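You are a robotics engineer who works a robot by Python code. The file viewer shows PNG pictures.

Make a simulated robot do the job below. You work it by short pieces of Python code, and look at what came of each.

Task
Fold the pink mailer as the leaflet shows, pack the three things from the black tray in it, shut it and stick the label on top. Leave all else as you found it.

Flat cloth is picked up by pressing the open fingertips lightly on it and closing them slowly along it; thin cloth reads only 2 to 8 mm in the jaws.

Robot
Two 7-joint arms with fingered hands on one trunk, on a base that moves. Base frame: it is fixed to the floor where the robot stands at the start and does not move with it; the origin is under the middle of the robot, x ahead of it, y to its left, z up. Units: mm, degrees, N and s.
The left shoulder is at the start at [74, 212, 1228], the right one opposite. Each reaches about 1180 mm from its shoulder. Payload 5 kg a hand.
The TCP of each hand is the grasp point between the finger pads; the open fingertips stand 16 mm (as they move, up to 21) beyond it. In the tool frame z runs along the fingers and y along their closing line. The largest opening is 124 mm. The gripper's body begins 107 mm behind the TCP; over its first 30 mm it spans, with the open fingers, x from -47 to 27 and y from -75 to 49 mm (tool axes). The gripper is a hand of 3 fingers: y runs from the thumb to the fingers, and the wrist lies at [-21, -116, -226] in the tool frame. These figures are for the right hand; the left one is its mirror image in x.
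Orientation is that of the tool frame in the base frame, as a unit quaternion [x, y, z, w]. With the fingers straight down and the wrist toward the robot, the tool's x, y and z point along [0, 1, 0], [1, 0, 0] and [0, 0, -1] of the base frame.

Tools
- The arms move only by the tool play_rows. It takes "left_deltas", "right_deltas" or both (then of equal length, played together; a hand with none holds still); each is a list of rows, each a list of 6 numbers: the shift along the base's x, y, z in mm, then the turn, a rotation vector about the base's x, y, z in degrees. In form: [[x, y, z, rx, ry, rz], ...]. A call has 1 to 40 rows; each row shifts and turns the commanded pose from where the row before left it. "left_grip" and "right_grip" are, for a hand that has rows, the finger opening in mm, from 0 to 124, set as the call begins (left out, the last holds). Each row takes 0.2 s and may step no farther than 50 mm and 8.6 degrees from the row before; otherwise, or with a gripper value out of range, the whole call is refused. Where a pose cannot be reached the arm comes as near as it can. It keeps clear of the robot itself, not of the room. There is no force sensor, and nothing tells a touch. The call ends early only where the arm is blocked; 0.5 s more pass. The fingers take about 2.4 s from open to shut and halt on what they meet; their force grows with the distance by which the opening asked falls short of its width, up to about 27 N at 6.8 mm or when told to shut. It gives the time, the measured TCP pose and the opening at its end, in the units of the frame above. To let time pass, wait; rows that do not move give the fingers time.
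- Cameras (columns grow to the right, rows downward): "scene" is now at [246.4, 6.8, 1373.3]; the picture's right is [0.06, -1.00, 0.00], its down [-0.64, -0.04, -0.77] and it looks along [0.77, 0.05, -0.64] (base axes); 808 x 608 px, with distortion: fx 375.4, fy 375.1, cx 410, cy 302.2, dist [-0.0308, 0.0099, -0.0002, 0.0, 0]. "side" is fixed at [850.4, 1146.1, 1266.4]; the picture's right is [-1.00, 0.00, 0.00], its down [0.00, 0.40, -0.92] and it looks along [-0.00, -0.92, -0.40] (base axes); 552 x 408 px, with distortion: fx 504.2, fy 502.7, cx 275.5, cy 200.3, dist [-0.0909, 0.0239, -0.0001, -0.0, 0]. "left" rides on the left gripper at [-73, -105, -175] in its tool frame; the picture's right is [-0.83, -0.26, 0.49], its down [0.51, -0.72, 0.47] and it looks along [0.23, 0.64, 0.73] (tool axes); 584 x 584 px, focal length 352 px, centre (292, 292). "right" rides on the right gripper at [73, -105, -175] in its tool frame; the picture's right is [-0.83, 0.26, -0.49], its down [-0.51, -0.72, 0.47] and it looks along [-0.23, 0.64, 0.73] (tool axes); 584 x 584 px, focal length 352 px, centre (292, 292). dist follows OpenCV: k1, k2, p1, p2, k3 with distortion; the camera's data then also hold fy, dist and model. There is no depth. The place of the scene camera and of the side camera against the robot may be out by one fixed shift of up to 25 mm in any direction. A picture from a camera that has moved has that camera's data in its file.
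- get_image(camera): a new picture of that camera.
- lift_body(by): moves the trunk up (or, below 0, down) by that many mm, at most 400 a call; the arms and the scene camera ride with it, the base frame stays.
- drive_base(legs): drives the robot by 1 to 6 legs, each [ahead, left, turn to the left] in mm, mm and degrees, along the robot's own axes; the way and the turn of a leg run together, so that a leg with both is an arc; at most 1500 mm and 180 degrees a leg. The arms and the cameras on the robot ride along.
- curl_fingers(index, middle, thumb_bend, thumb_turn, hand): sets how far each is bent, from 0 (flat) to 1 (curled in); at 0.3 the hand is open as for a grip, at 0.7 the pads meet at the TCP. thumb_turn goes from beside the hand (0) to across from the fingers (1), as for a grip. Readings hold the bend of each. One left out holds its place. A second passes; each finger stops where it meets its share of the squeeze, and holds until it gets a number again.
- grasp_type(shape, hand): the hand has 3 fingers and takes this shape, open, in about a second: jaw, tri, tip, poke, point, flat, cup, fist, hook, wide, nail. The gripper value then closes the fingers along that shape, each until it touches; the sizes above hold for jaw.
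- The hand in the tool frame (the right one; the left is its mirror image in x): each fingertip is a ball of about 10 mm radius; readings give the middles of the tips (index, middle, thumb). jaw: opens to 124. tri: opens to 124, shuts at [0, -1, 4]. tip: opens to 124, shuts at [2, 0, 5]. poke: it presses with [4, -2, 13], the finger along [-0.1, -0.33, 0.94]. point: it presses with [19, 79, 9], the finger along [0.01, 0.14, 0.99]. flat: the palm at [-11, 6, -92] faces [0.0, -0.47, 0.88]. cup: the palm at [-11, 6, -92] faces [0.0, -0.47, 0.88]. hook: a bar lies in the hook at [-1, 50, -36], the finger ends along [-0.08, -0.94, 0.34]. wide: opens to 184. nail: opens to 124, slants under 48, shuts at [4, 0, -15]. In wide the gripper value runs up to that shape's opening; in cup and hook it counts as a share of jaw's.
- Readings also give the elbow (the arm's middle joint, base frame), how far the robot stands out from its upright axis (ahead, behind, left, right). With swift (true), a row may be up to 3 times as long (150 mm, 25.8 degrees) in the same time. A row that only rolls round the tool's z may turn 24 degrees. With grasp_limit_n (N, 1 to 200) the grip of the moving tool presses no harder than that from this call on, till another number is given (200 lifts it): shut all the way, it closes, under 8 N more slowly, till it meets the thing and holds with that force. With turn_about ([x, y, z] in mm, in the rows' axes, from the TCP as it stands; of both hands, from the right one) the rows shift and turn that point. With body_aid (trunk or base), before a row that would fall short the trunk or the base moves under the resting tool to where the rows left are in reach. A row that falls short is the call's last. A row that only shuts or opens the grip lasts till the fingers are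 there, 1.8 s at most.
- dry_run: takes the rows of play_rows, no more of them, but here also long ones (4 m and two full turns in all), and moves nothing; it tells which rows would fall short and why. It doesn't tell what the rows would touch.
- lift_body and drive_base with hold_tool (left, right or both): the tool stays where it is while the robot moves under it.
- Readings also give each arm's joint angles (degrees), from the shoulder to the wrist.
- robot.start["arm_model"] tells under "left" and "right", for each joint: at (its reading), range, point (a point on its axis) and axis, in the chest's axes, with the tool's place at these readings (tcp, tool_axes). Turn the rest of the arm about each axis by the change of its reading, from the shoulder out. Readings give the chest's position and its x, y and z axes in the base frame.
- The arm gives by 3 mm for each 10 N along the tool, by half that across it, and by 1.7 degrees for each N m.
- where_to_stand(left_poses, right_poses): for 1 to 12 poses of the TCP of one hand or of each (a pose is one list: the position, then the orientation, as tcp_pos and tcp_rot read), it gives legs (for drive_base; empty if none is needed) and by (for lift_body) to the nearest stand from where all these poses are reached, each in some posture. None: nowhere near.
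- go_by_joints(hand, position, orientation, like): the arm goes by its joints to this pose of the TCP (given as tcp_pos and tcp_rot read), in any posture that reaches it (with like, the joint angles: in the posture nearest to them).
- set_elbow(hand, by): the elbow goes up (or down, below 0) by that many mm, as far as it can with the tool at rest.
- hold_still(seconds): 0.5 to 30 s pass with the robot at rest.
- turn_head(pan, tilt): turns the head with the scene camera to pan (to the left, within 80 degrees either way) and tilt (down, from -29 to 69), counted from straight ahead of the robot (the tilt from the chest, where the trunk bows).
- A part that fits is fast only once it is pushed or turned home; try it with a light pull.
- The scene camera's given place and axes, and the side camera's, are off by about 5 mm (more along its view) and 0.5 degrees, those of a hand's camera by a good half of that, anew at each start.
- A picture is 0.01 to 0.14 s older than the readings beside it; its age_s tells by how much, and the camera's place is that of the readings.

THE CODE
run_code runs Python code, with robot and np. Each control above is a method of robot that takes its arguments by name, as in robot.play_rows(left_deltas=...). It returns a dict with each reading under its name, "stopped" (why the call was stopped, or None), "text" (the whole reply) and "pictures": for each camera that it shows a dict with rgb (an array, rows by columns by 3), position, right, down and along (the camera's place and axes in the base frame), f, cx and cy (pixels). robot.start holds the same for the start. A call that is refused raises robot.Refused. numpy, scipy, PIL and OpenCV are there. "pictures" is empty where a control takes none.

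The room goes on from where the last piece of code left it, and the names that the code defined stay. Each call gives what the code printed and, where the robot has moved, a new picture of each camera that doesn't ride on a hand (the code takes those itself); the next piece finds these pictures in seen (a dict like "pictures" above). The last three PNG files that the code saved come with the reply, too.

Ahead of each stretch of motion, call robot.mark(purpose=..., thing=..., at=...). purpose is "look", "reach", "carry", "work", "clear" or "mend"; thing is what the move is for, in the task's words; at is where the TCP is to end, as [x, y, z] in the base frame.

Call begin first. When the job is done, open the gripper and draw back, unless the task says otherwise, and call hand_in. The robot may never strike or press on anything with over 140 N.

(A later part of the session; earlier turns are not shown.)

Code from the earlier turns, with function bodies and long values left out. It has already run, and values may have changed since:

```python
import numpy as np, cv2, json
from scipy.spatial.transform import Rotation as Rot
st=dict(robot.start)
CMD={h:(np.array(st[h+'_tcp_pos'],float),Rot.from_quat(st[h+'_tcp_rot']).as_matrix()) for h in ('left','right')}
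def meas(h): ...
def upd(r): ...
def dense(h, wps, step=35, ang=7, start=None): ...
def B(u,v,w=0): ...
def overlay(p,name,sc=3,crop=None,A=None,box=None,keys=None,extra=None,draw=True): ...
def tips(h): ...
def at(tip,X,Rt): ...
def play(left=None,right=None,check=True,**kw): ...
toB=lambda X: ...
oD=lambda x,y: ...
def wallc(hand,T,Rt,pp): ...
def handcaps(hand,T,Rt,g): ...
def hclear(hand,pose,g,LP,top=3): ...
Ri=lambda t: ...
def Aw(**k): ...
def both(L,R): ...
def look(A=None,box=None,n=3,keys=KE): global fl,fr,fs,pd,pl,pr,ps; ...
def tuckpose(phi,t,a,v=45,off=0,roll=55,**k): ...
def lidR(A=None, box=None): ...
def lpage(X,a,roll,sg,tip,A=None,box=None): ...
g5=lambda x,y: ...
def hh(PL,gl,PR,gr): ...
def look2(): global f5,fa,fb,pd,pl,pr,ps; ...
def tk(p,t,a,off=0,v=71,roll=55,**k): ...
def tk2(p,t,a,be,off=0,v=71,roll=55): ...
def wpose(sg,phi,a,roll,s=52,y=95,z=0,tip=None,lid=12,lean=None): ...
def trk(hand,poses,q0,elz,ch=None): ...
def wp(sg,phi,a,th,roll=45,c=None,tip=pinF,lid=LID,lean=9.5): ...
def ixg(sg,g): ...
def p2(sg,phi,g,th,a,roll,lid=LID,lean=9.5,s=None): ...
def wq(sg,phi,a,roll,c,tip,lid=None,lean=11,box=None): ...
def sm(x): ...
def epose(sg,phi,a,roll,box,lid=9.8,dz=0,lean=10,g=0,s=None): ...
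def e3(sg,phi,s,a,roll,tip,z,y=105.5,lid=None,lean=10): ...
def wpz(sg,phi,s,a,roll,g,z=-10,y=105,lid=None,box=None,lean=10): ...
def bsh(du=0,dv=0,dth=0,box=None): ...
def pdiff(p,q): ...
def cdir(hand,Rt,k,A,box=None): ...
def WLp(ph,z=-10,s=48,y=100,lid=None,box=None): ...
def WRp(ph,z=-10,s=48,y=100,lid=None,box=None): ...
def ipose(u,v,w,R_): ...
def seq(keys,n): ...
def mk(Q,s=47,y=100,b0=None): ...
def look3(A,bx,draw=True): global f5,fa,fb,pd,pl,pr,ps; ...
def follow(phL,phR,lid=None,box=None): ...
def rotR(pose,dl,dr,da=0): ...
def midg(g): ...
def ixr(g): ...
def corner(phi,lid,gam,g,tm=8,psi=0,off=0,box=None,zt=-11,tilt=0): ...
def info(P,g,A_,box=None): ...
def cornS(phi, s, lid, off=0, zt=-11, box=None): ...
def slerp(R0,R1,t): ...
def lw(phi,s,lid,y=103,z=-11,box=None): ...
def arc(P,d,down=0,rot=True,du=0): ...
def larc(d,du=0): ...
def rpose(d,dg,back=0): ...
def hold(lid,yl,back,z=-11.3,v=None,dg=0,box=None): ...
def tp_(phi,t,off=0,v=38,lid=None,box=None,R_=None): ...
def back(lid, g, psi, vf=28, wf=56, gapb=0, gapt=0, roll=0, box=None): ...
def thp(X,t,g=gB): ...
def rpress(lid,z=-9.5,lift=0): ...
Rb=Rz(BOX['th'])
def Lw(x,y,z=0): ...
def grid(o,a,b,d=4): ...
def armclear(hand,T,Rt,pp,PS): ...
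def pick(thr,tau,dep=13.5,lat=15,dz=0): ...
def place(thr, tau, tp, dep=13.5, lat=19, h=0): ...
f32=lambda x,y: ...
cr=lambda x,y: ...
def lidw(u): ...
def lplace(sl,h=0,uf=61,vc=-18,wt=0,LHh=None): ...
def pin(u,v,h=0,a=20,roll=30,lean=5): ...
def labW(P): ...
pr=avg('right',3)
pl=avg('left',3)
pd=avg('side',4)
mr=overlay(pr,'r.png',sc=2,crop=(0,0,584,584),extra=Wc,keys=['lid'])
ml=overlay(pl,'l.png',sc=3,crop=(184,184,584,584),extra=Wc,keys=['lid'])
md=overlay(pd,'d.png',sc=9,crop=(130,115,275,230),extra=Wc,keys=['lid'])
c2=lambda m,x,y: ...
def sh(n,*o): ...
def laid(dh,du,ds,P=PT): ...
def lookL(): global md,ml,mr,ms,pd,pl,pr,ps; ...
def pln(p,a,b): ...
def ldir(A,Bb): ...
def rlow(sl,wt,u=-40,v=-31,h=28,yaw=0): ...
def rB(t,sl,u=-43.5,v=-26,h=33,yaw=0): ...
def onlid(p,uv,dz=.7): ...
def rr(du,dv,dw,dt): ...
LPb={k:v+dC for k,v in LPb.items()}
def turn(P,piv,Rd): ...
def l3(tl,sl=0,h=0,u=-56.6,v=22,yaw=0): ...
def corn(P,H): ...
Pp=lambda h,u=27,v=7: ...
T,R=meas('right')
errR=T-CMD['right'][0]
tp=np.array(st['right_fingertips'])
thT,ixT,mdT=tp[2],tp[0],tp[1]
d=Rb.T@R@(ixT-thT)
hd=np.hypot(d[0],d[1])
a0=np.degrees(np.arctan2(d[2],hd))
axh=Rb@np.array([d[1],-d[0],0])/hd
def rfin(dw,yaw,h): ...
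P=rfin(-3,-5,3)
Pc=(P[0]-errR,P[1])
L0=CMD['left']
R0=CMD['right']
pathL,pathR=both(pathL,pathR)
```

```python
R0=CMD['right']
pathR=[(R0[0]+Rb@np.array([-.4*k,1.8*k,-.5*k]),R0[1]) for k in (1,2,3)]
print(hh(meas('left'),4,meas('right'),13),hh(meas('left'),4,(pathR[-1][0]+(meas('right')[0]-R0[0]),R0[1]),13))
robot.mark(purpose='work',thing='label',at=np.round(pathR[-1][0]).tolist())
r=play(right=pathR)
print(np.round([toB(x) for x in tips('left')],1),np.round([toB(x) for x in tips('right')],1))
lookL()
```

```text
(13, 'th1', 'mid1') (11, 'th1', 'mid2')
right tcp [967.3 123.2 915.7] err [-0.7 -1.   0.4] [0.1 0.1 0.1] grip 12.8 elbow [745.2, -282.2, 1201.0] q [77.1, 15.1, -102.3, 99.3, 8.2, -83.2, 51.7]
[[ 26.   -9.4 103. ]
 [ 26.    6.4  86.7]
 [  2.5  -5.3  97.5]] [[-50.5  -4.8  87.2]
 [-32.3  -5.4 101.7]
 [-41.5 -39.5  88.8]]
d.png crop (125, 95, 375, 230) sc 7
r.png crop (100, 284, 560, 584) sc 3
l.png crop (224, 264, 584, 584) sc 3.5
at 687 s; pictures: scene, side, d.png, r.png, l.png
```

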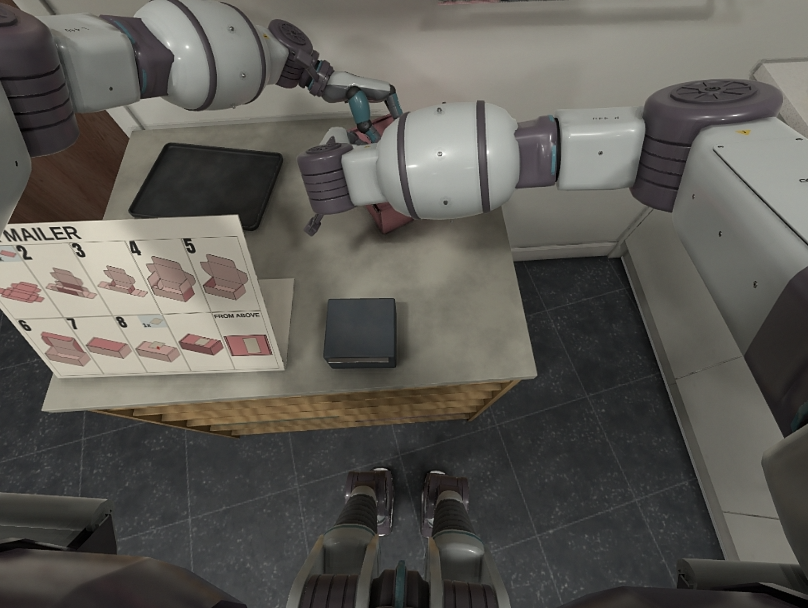

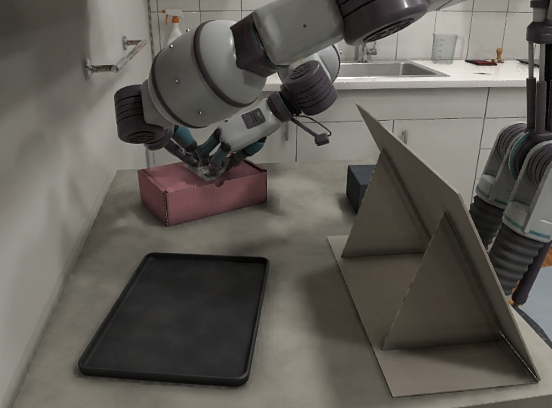

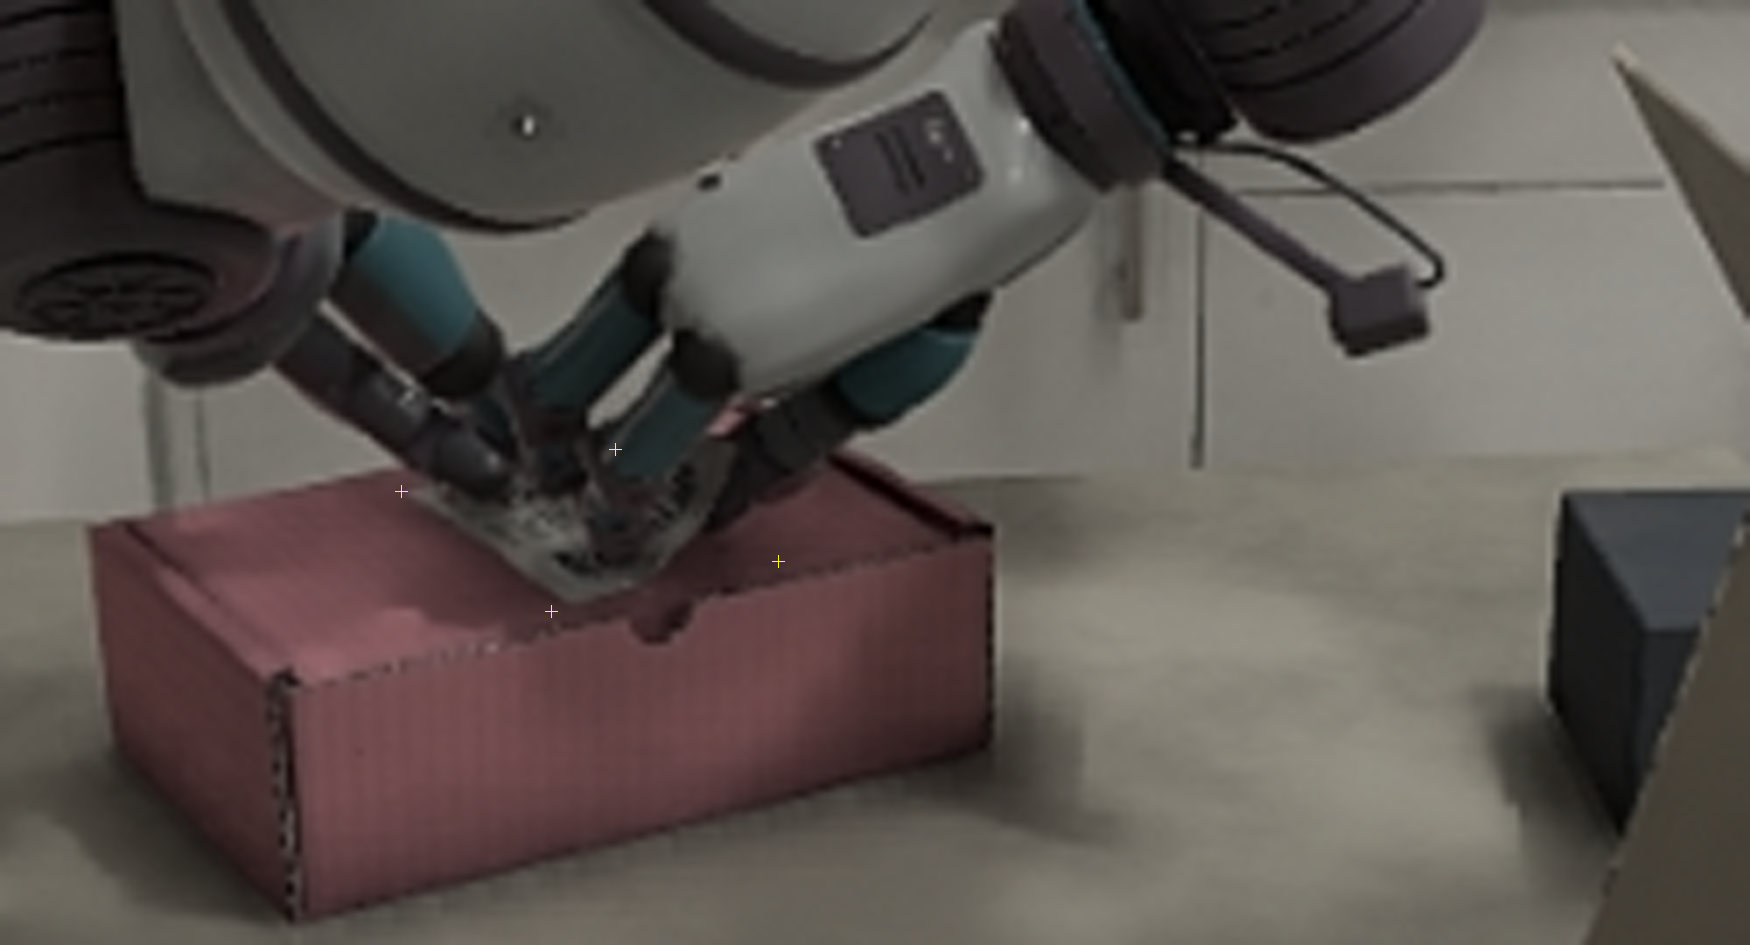

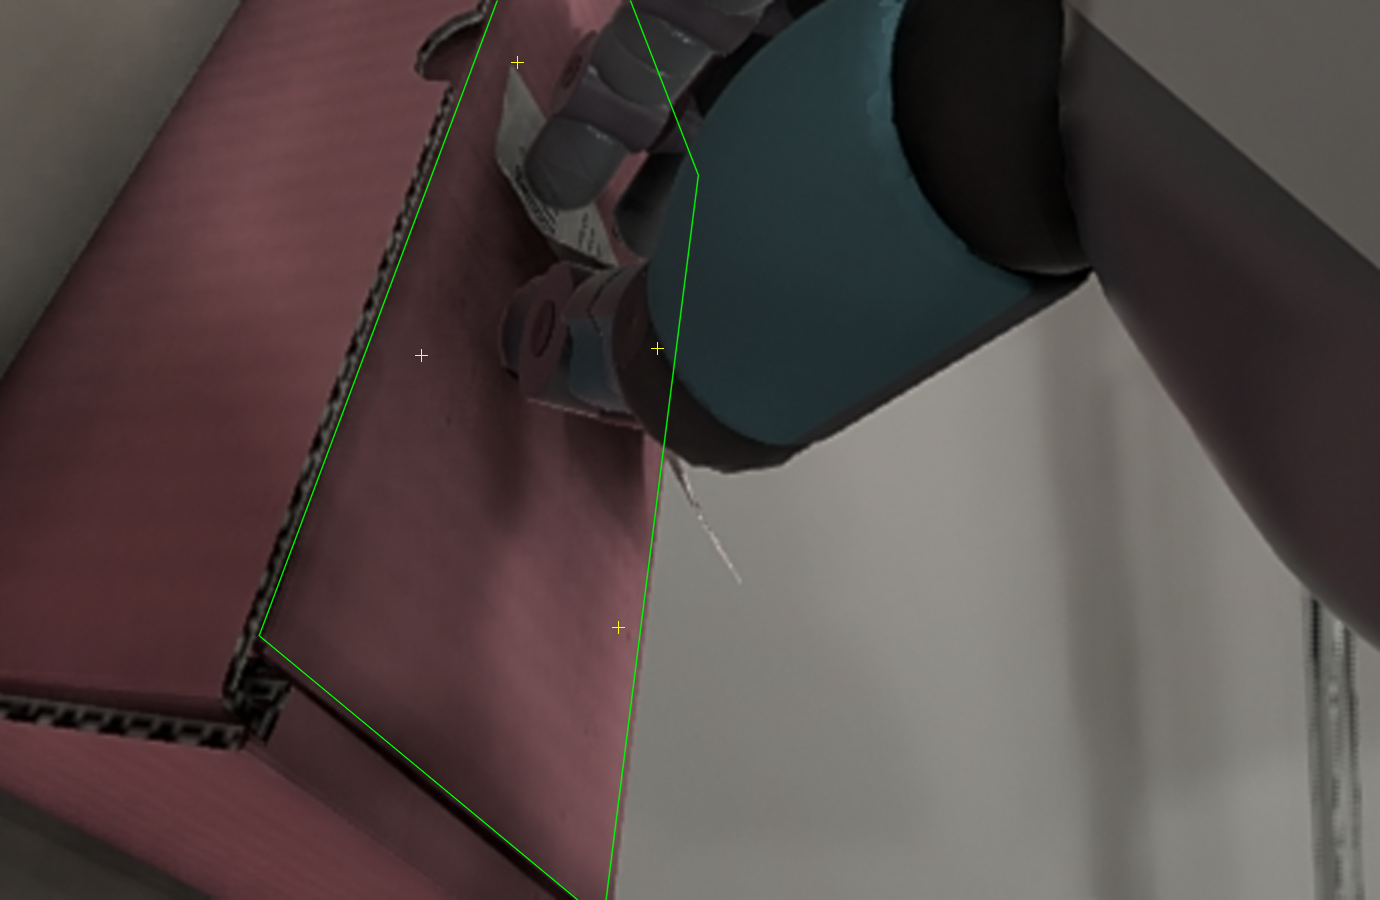

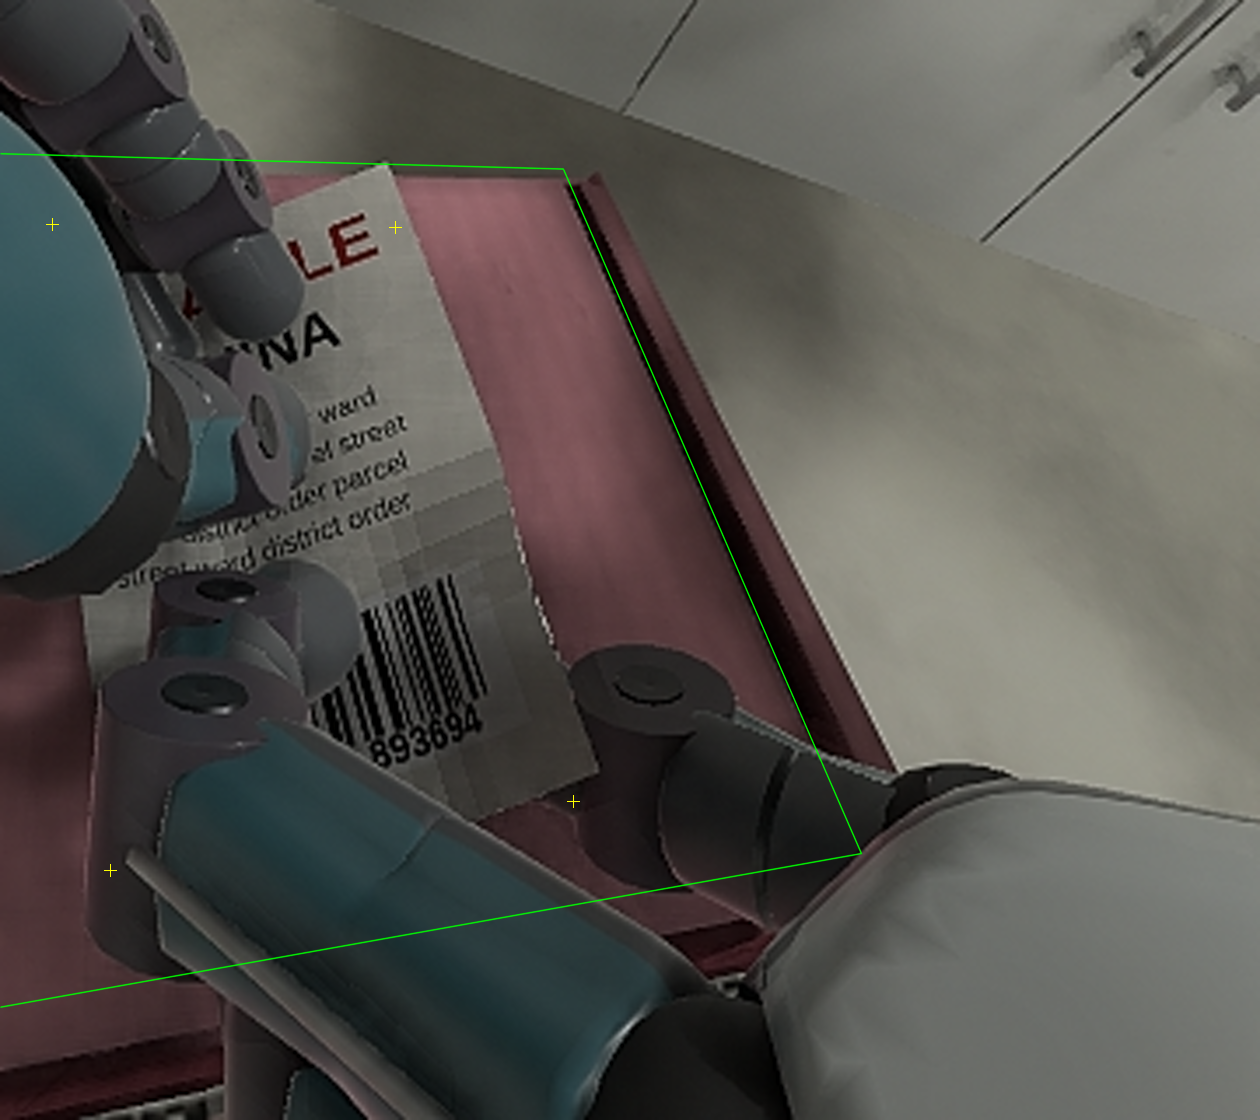

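```python
R0=CMD['right']
pathR=[(R0[0]+Rb@np.array(x),R0[1]) for x in ((.5,-2.5,-1),(.7,-3,-3.5),(.7,-3,-6.5))]
robot.mark(purpose='work',thing='label',at=np.round(pathR[-1][0]).tolist())
r=play(right=pathR)
print(np.round([toB(x) for x in tips('right')],1))
e=meas('right')[0]-CMD['right'][0]
if e[2]>2:
    r=upd(robot.curl_fingers(thumb_bend=.55,hand='right')); print(r['stopped'],st['right_bend'],meas('right')[0]-CMD['right'][0])
print(np.round([toB(x) for x in tips('left')],1),np.round([toB(x) for x in tips('right')],1))
lookL()
```

```text
right tcp [965.3 121.4 912.1] err [-0.5 -0.7  3.3] [ 0.4 -0.2  0. ] grip 12.8 elbow [743.6, -279.2, 1203.0] q [77.1, 15.1, -103.0, 99.5, 7.8, -83.1, 52.6]
[[-49.5  -8.4  83.6]
 [-31.8  -8.2  98.2]
 [-41.1 -42.1  85.1]]
None [0.66, 0.65, 0.58, 1.0] [-0.2 -0.6  3.4]
[[ 25.7  -9.7 103.5]
 [ 26.5   7.5  85.9]
 [  2.2  -5.6  98. ]] [[-49.4  -8.1  83.7]
 [-31.8  -7.9  98.4]
 [-36.6 -64.5  84.3]]
d.png crop (125, 95, 375, 230) sc 7
r.png crop (100, 284, 560, 584) sc 3
l.png crop (224, 264, 584, 584) sc 3.5
at 690 s; pictures: scene, side, d.png, r.png, l.png
```

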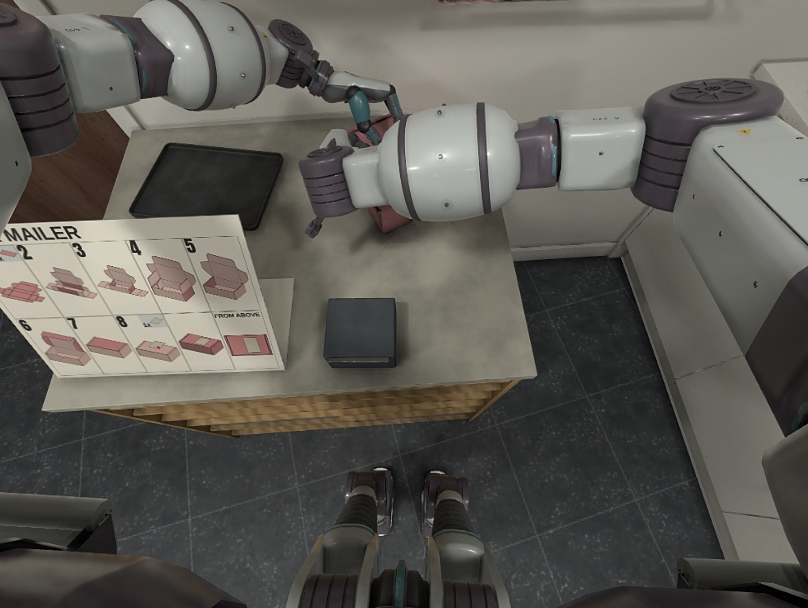

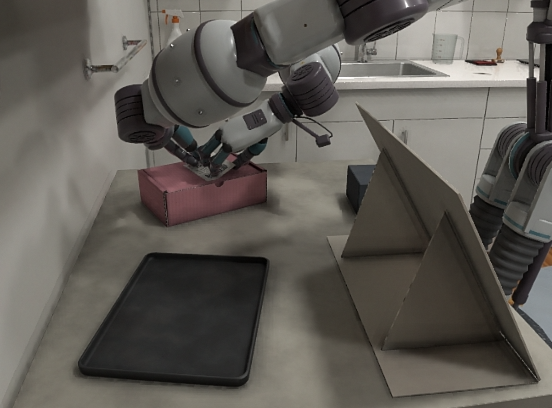

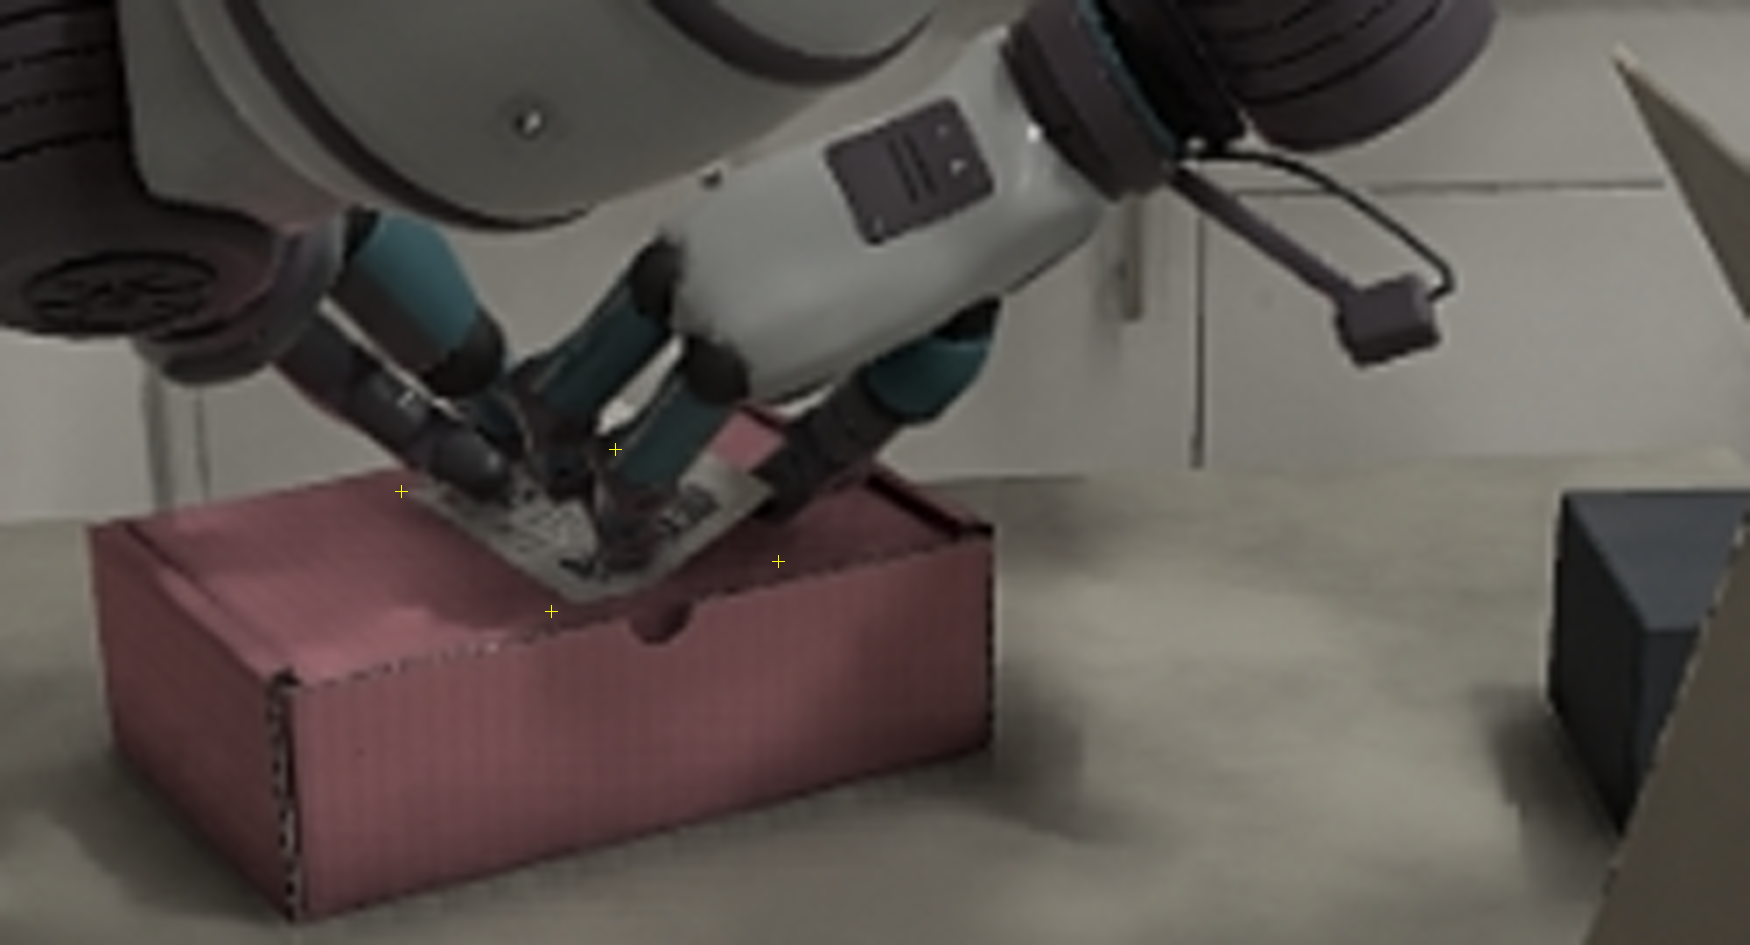

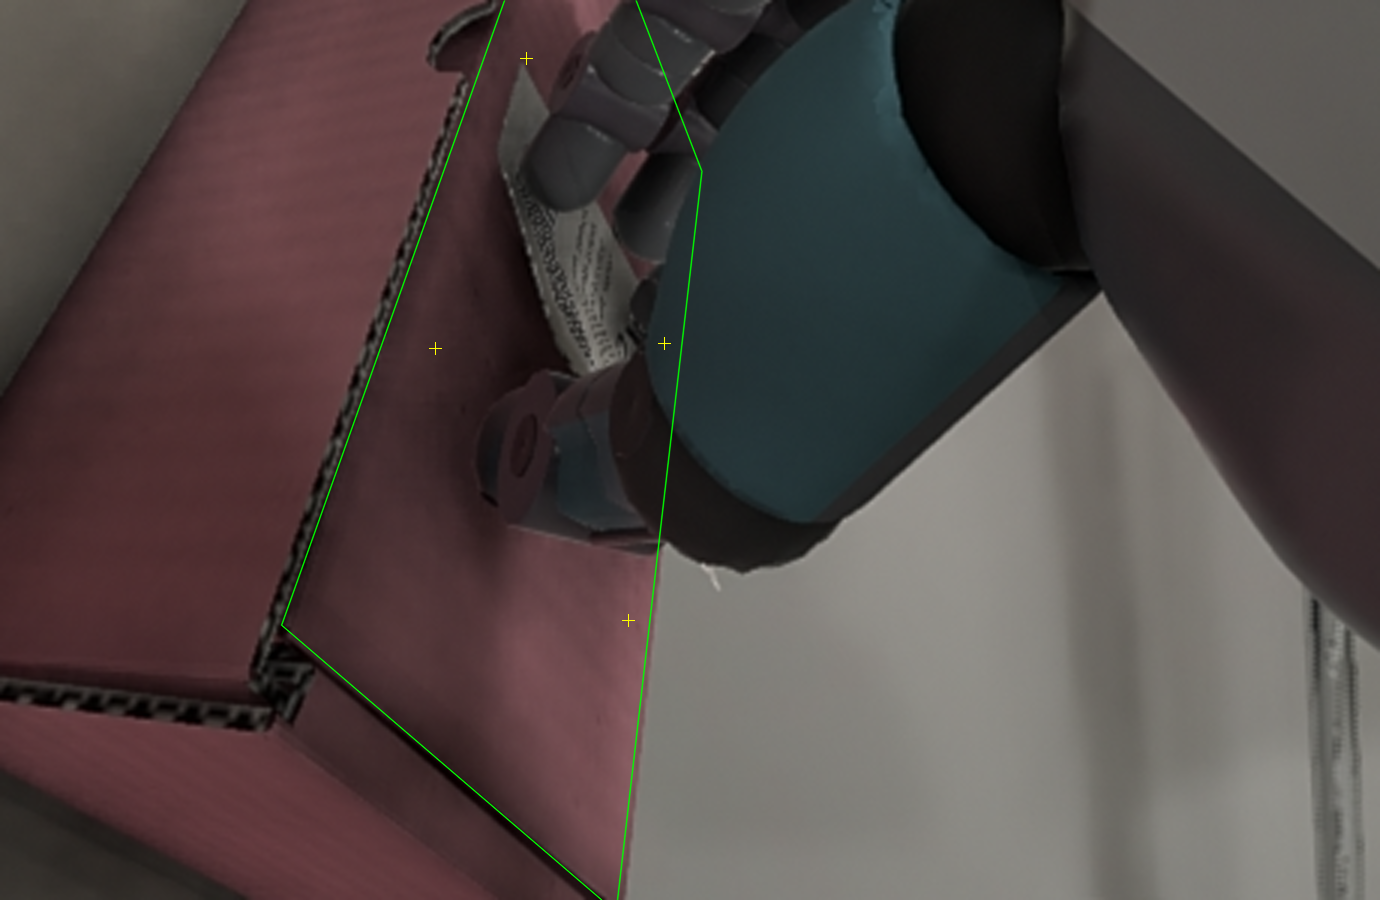

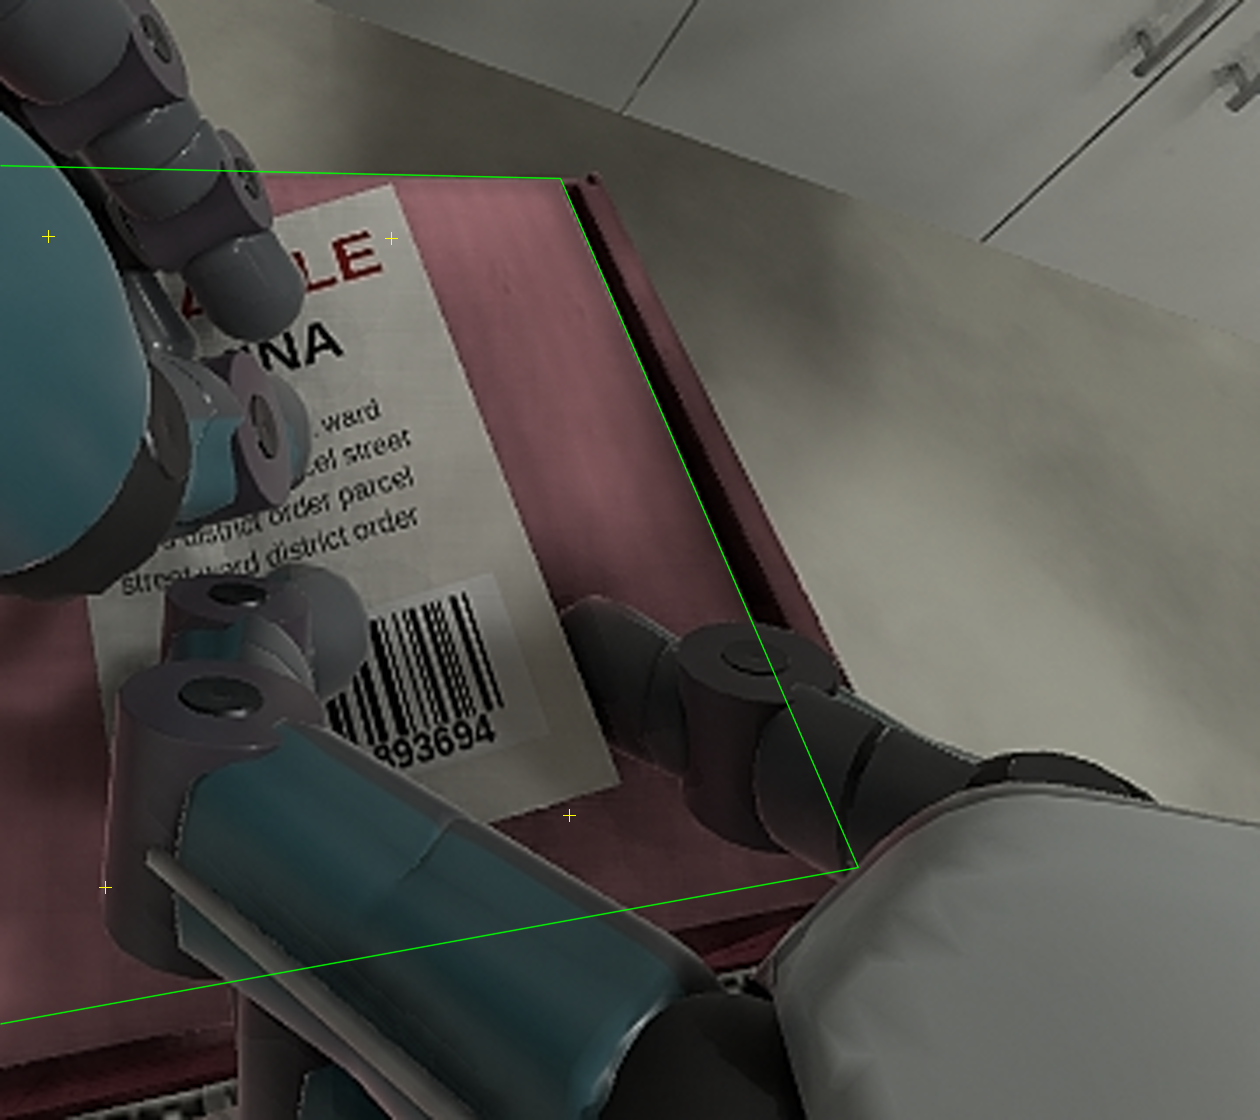

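```python
def bright(p,gain=1.8):
    q=dict(p); q['rgb']=np.clip(255*(p['rgb']/255.*gain)**.8,0,255).astype(np.uint8); return q
m1=overlay(bright(pl),'l.png',sc=9,crop=(340,410,470,530),draw=False)
m2=overlay(bright(pr),'r.png',sc=9,crop=(240,330,370,490),draw=False)
m3=overlay(bright(pd),'d.png',sc=18,crop=(200,140,265,190),draw=False)
sh('FR',(pl,ml(392,184)),(pr,c2(mr,720,590)))
sh('NR',(pl,ml(620,784)),(pd,md(775,492)))
print(st['right_fingertips'])
```

```text
l.png crop (340, 410, 470, 530) sc 9
r.png crop (240, 330, 370, 490) sc 9
d.png crop (200, 140, 265, 190) sc 18
FR [ 56.  -46.6  96.7] [0.8, 0.8]
NR [-58.2 -53.4  94.6] [0.9, 0.9]
[[8.1, 16.1, 4.8], [-14.8, 16.6, 5.1], [-2.8, -40.7, 4.1]]
at 690 s; pictures: l.png, r.png, d.png
```

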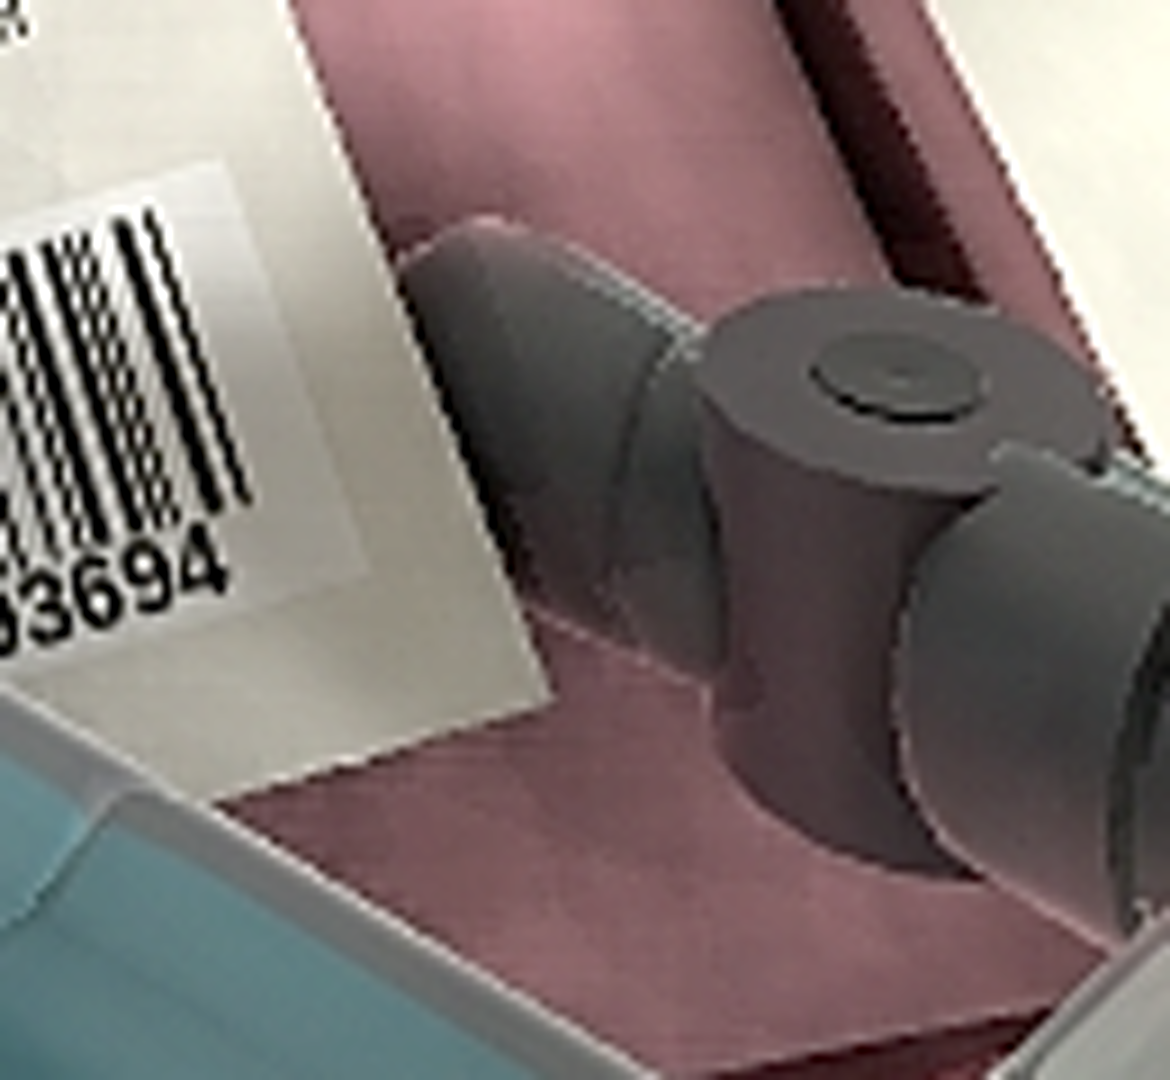

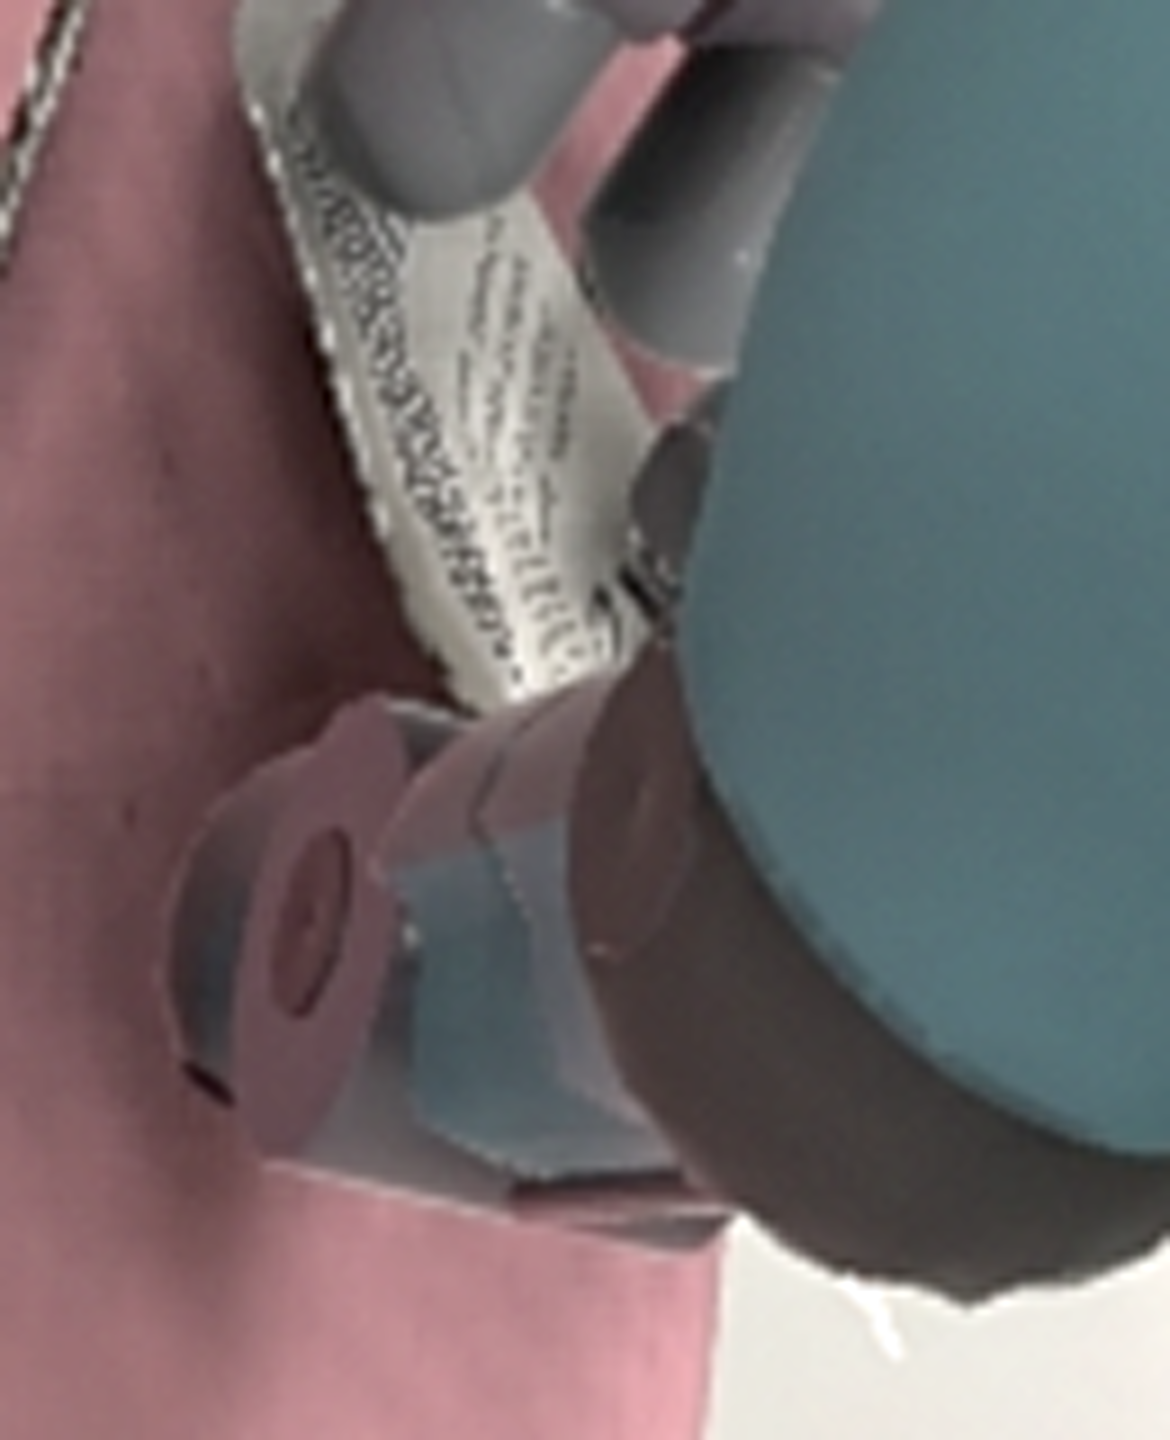

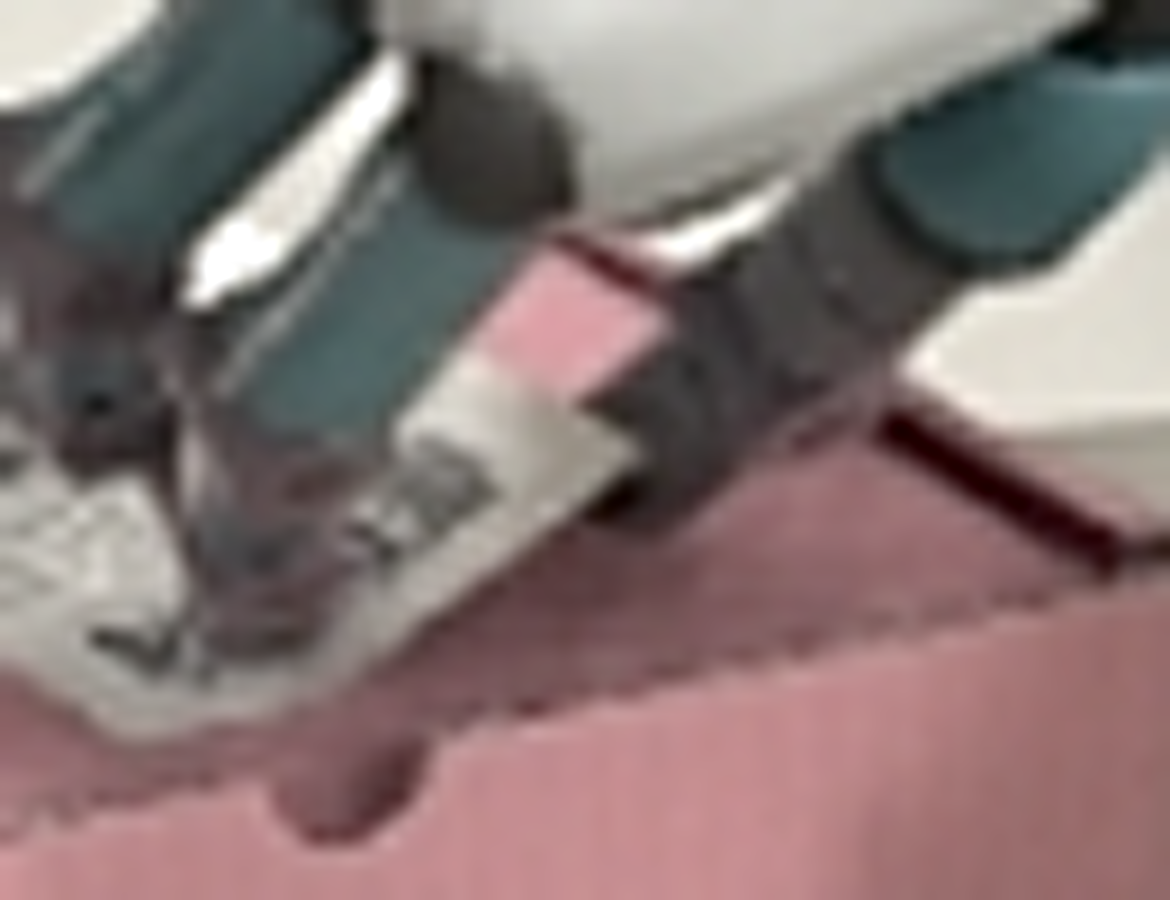

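```python
robot.mark(purpose='clear',thing='label',at=np.round(meas('right')[0]).tolist())
r=upd(robot.curl_fingers(thumb_bend=.48,hand='right')); print(r['stopped'],st['right_bend'],meas('right')[0]-CMD['right'][0],st['right_fingertips'])
print(np.round([toB(x) for x in tips('left')],1),np.round([toB(x) for x in tips('right')],1))
lookL()
```

```text
None [0.66, 0.65, 0.49, 1.0] [-0.1 -0.7  3.4] [[9.0, 15.8, 4.7], [-14.8, 16.6, 5.1], [-4.9, -51.6, 3.3]]
[[ 25.8  -9.6 103.6]
 [ 26.5   7.6  86. ]
 [  2.7  -5.2  99. ]] [[-50.   -8.3  83.2]
 [-31.6  -7.8  98.4]
 [-34.4 -75.4  84.8]]
d.png crop (125, 95, 375, 230) sc 7
r.png crop (100, 284, 560, 584) sc 3
l.png crop (224, 264, 584, 584) sc 3.5
at 691 s; pictures: scene, side, d.png, r.png, l.png
```

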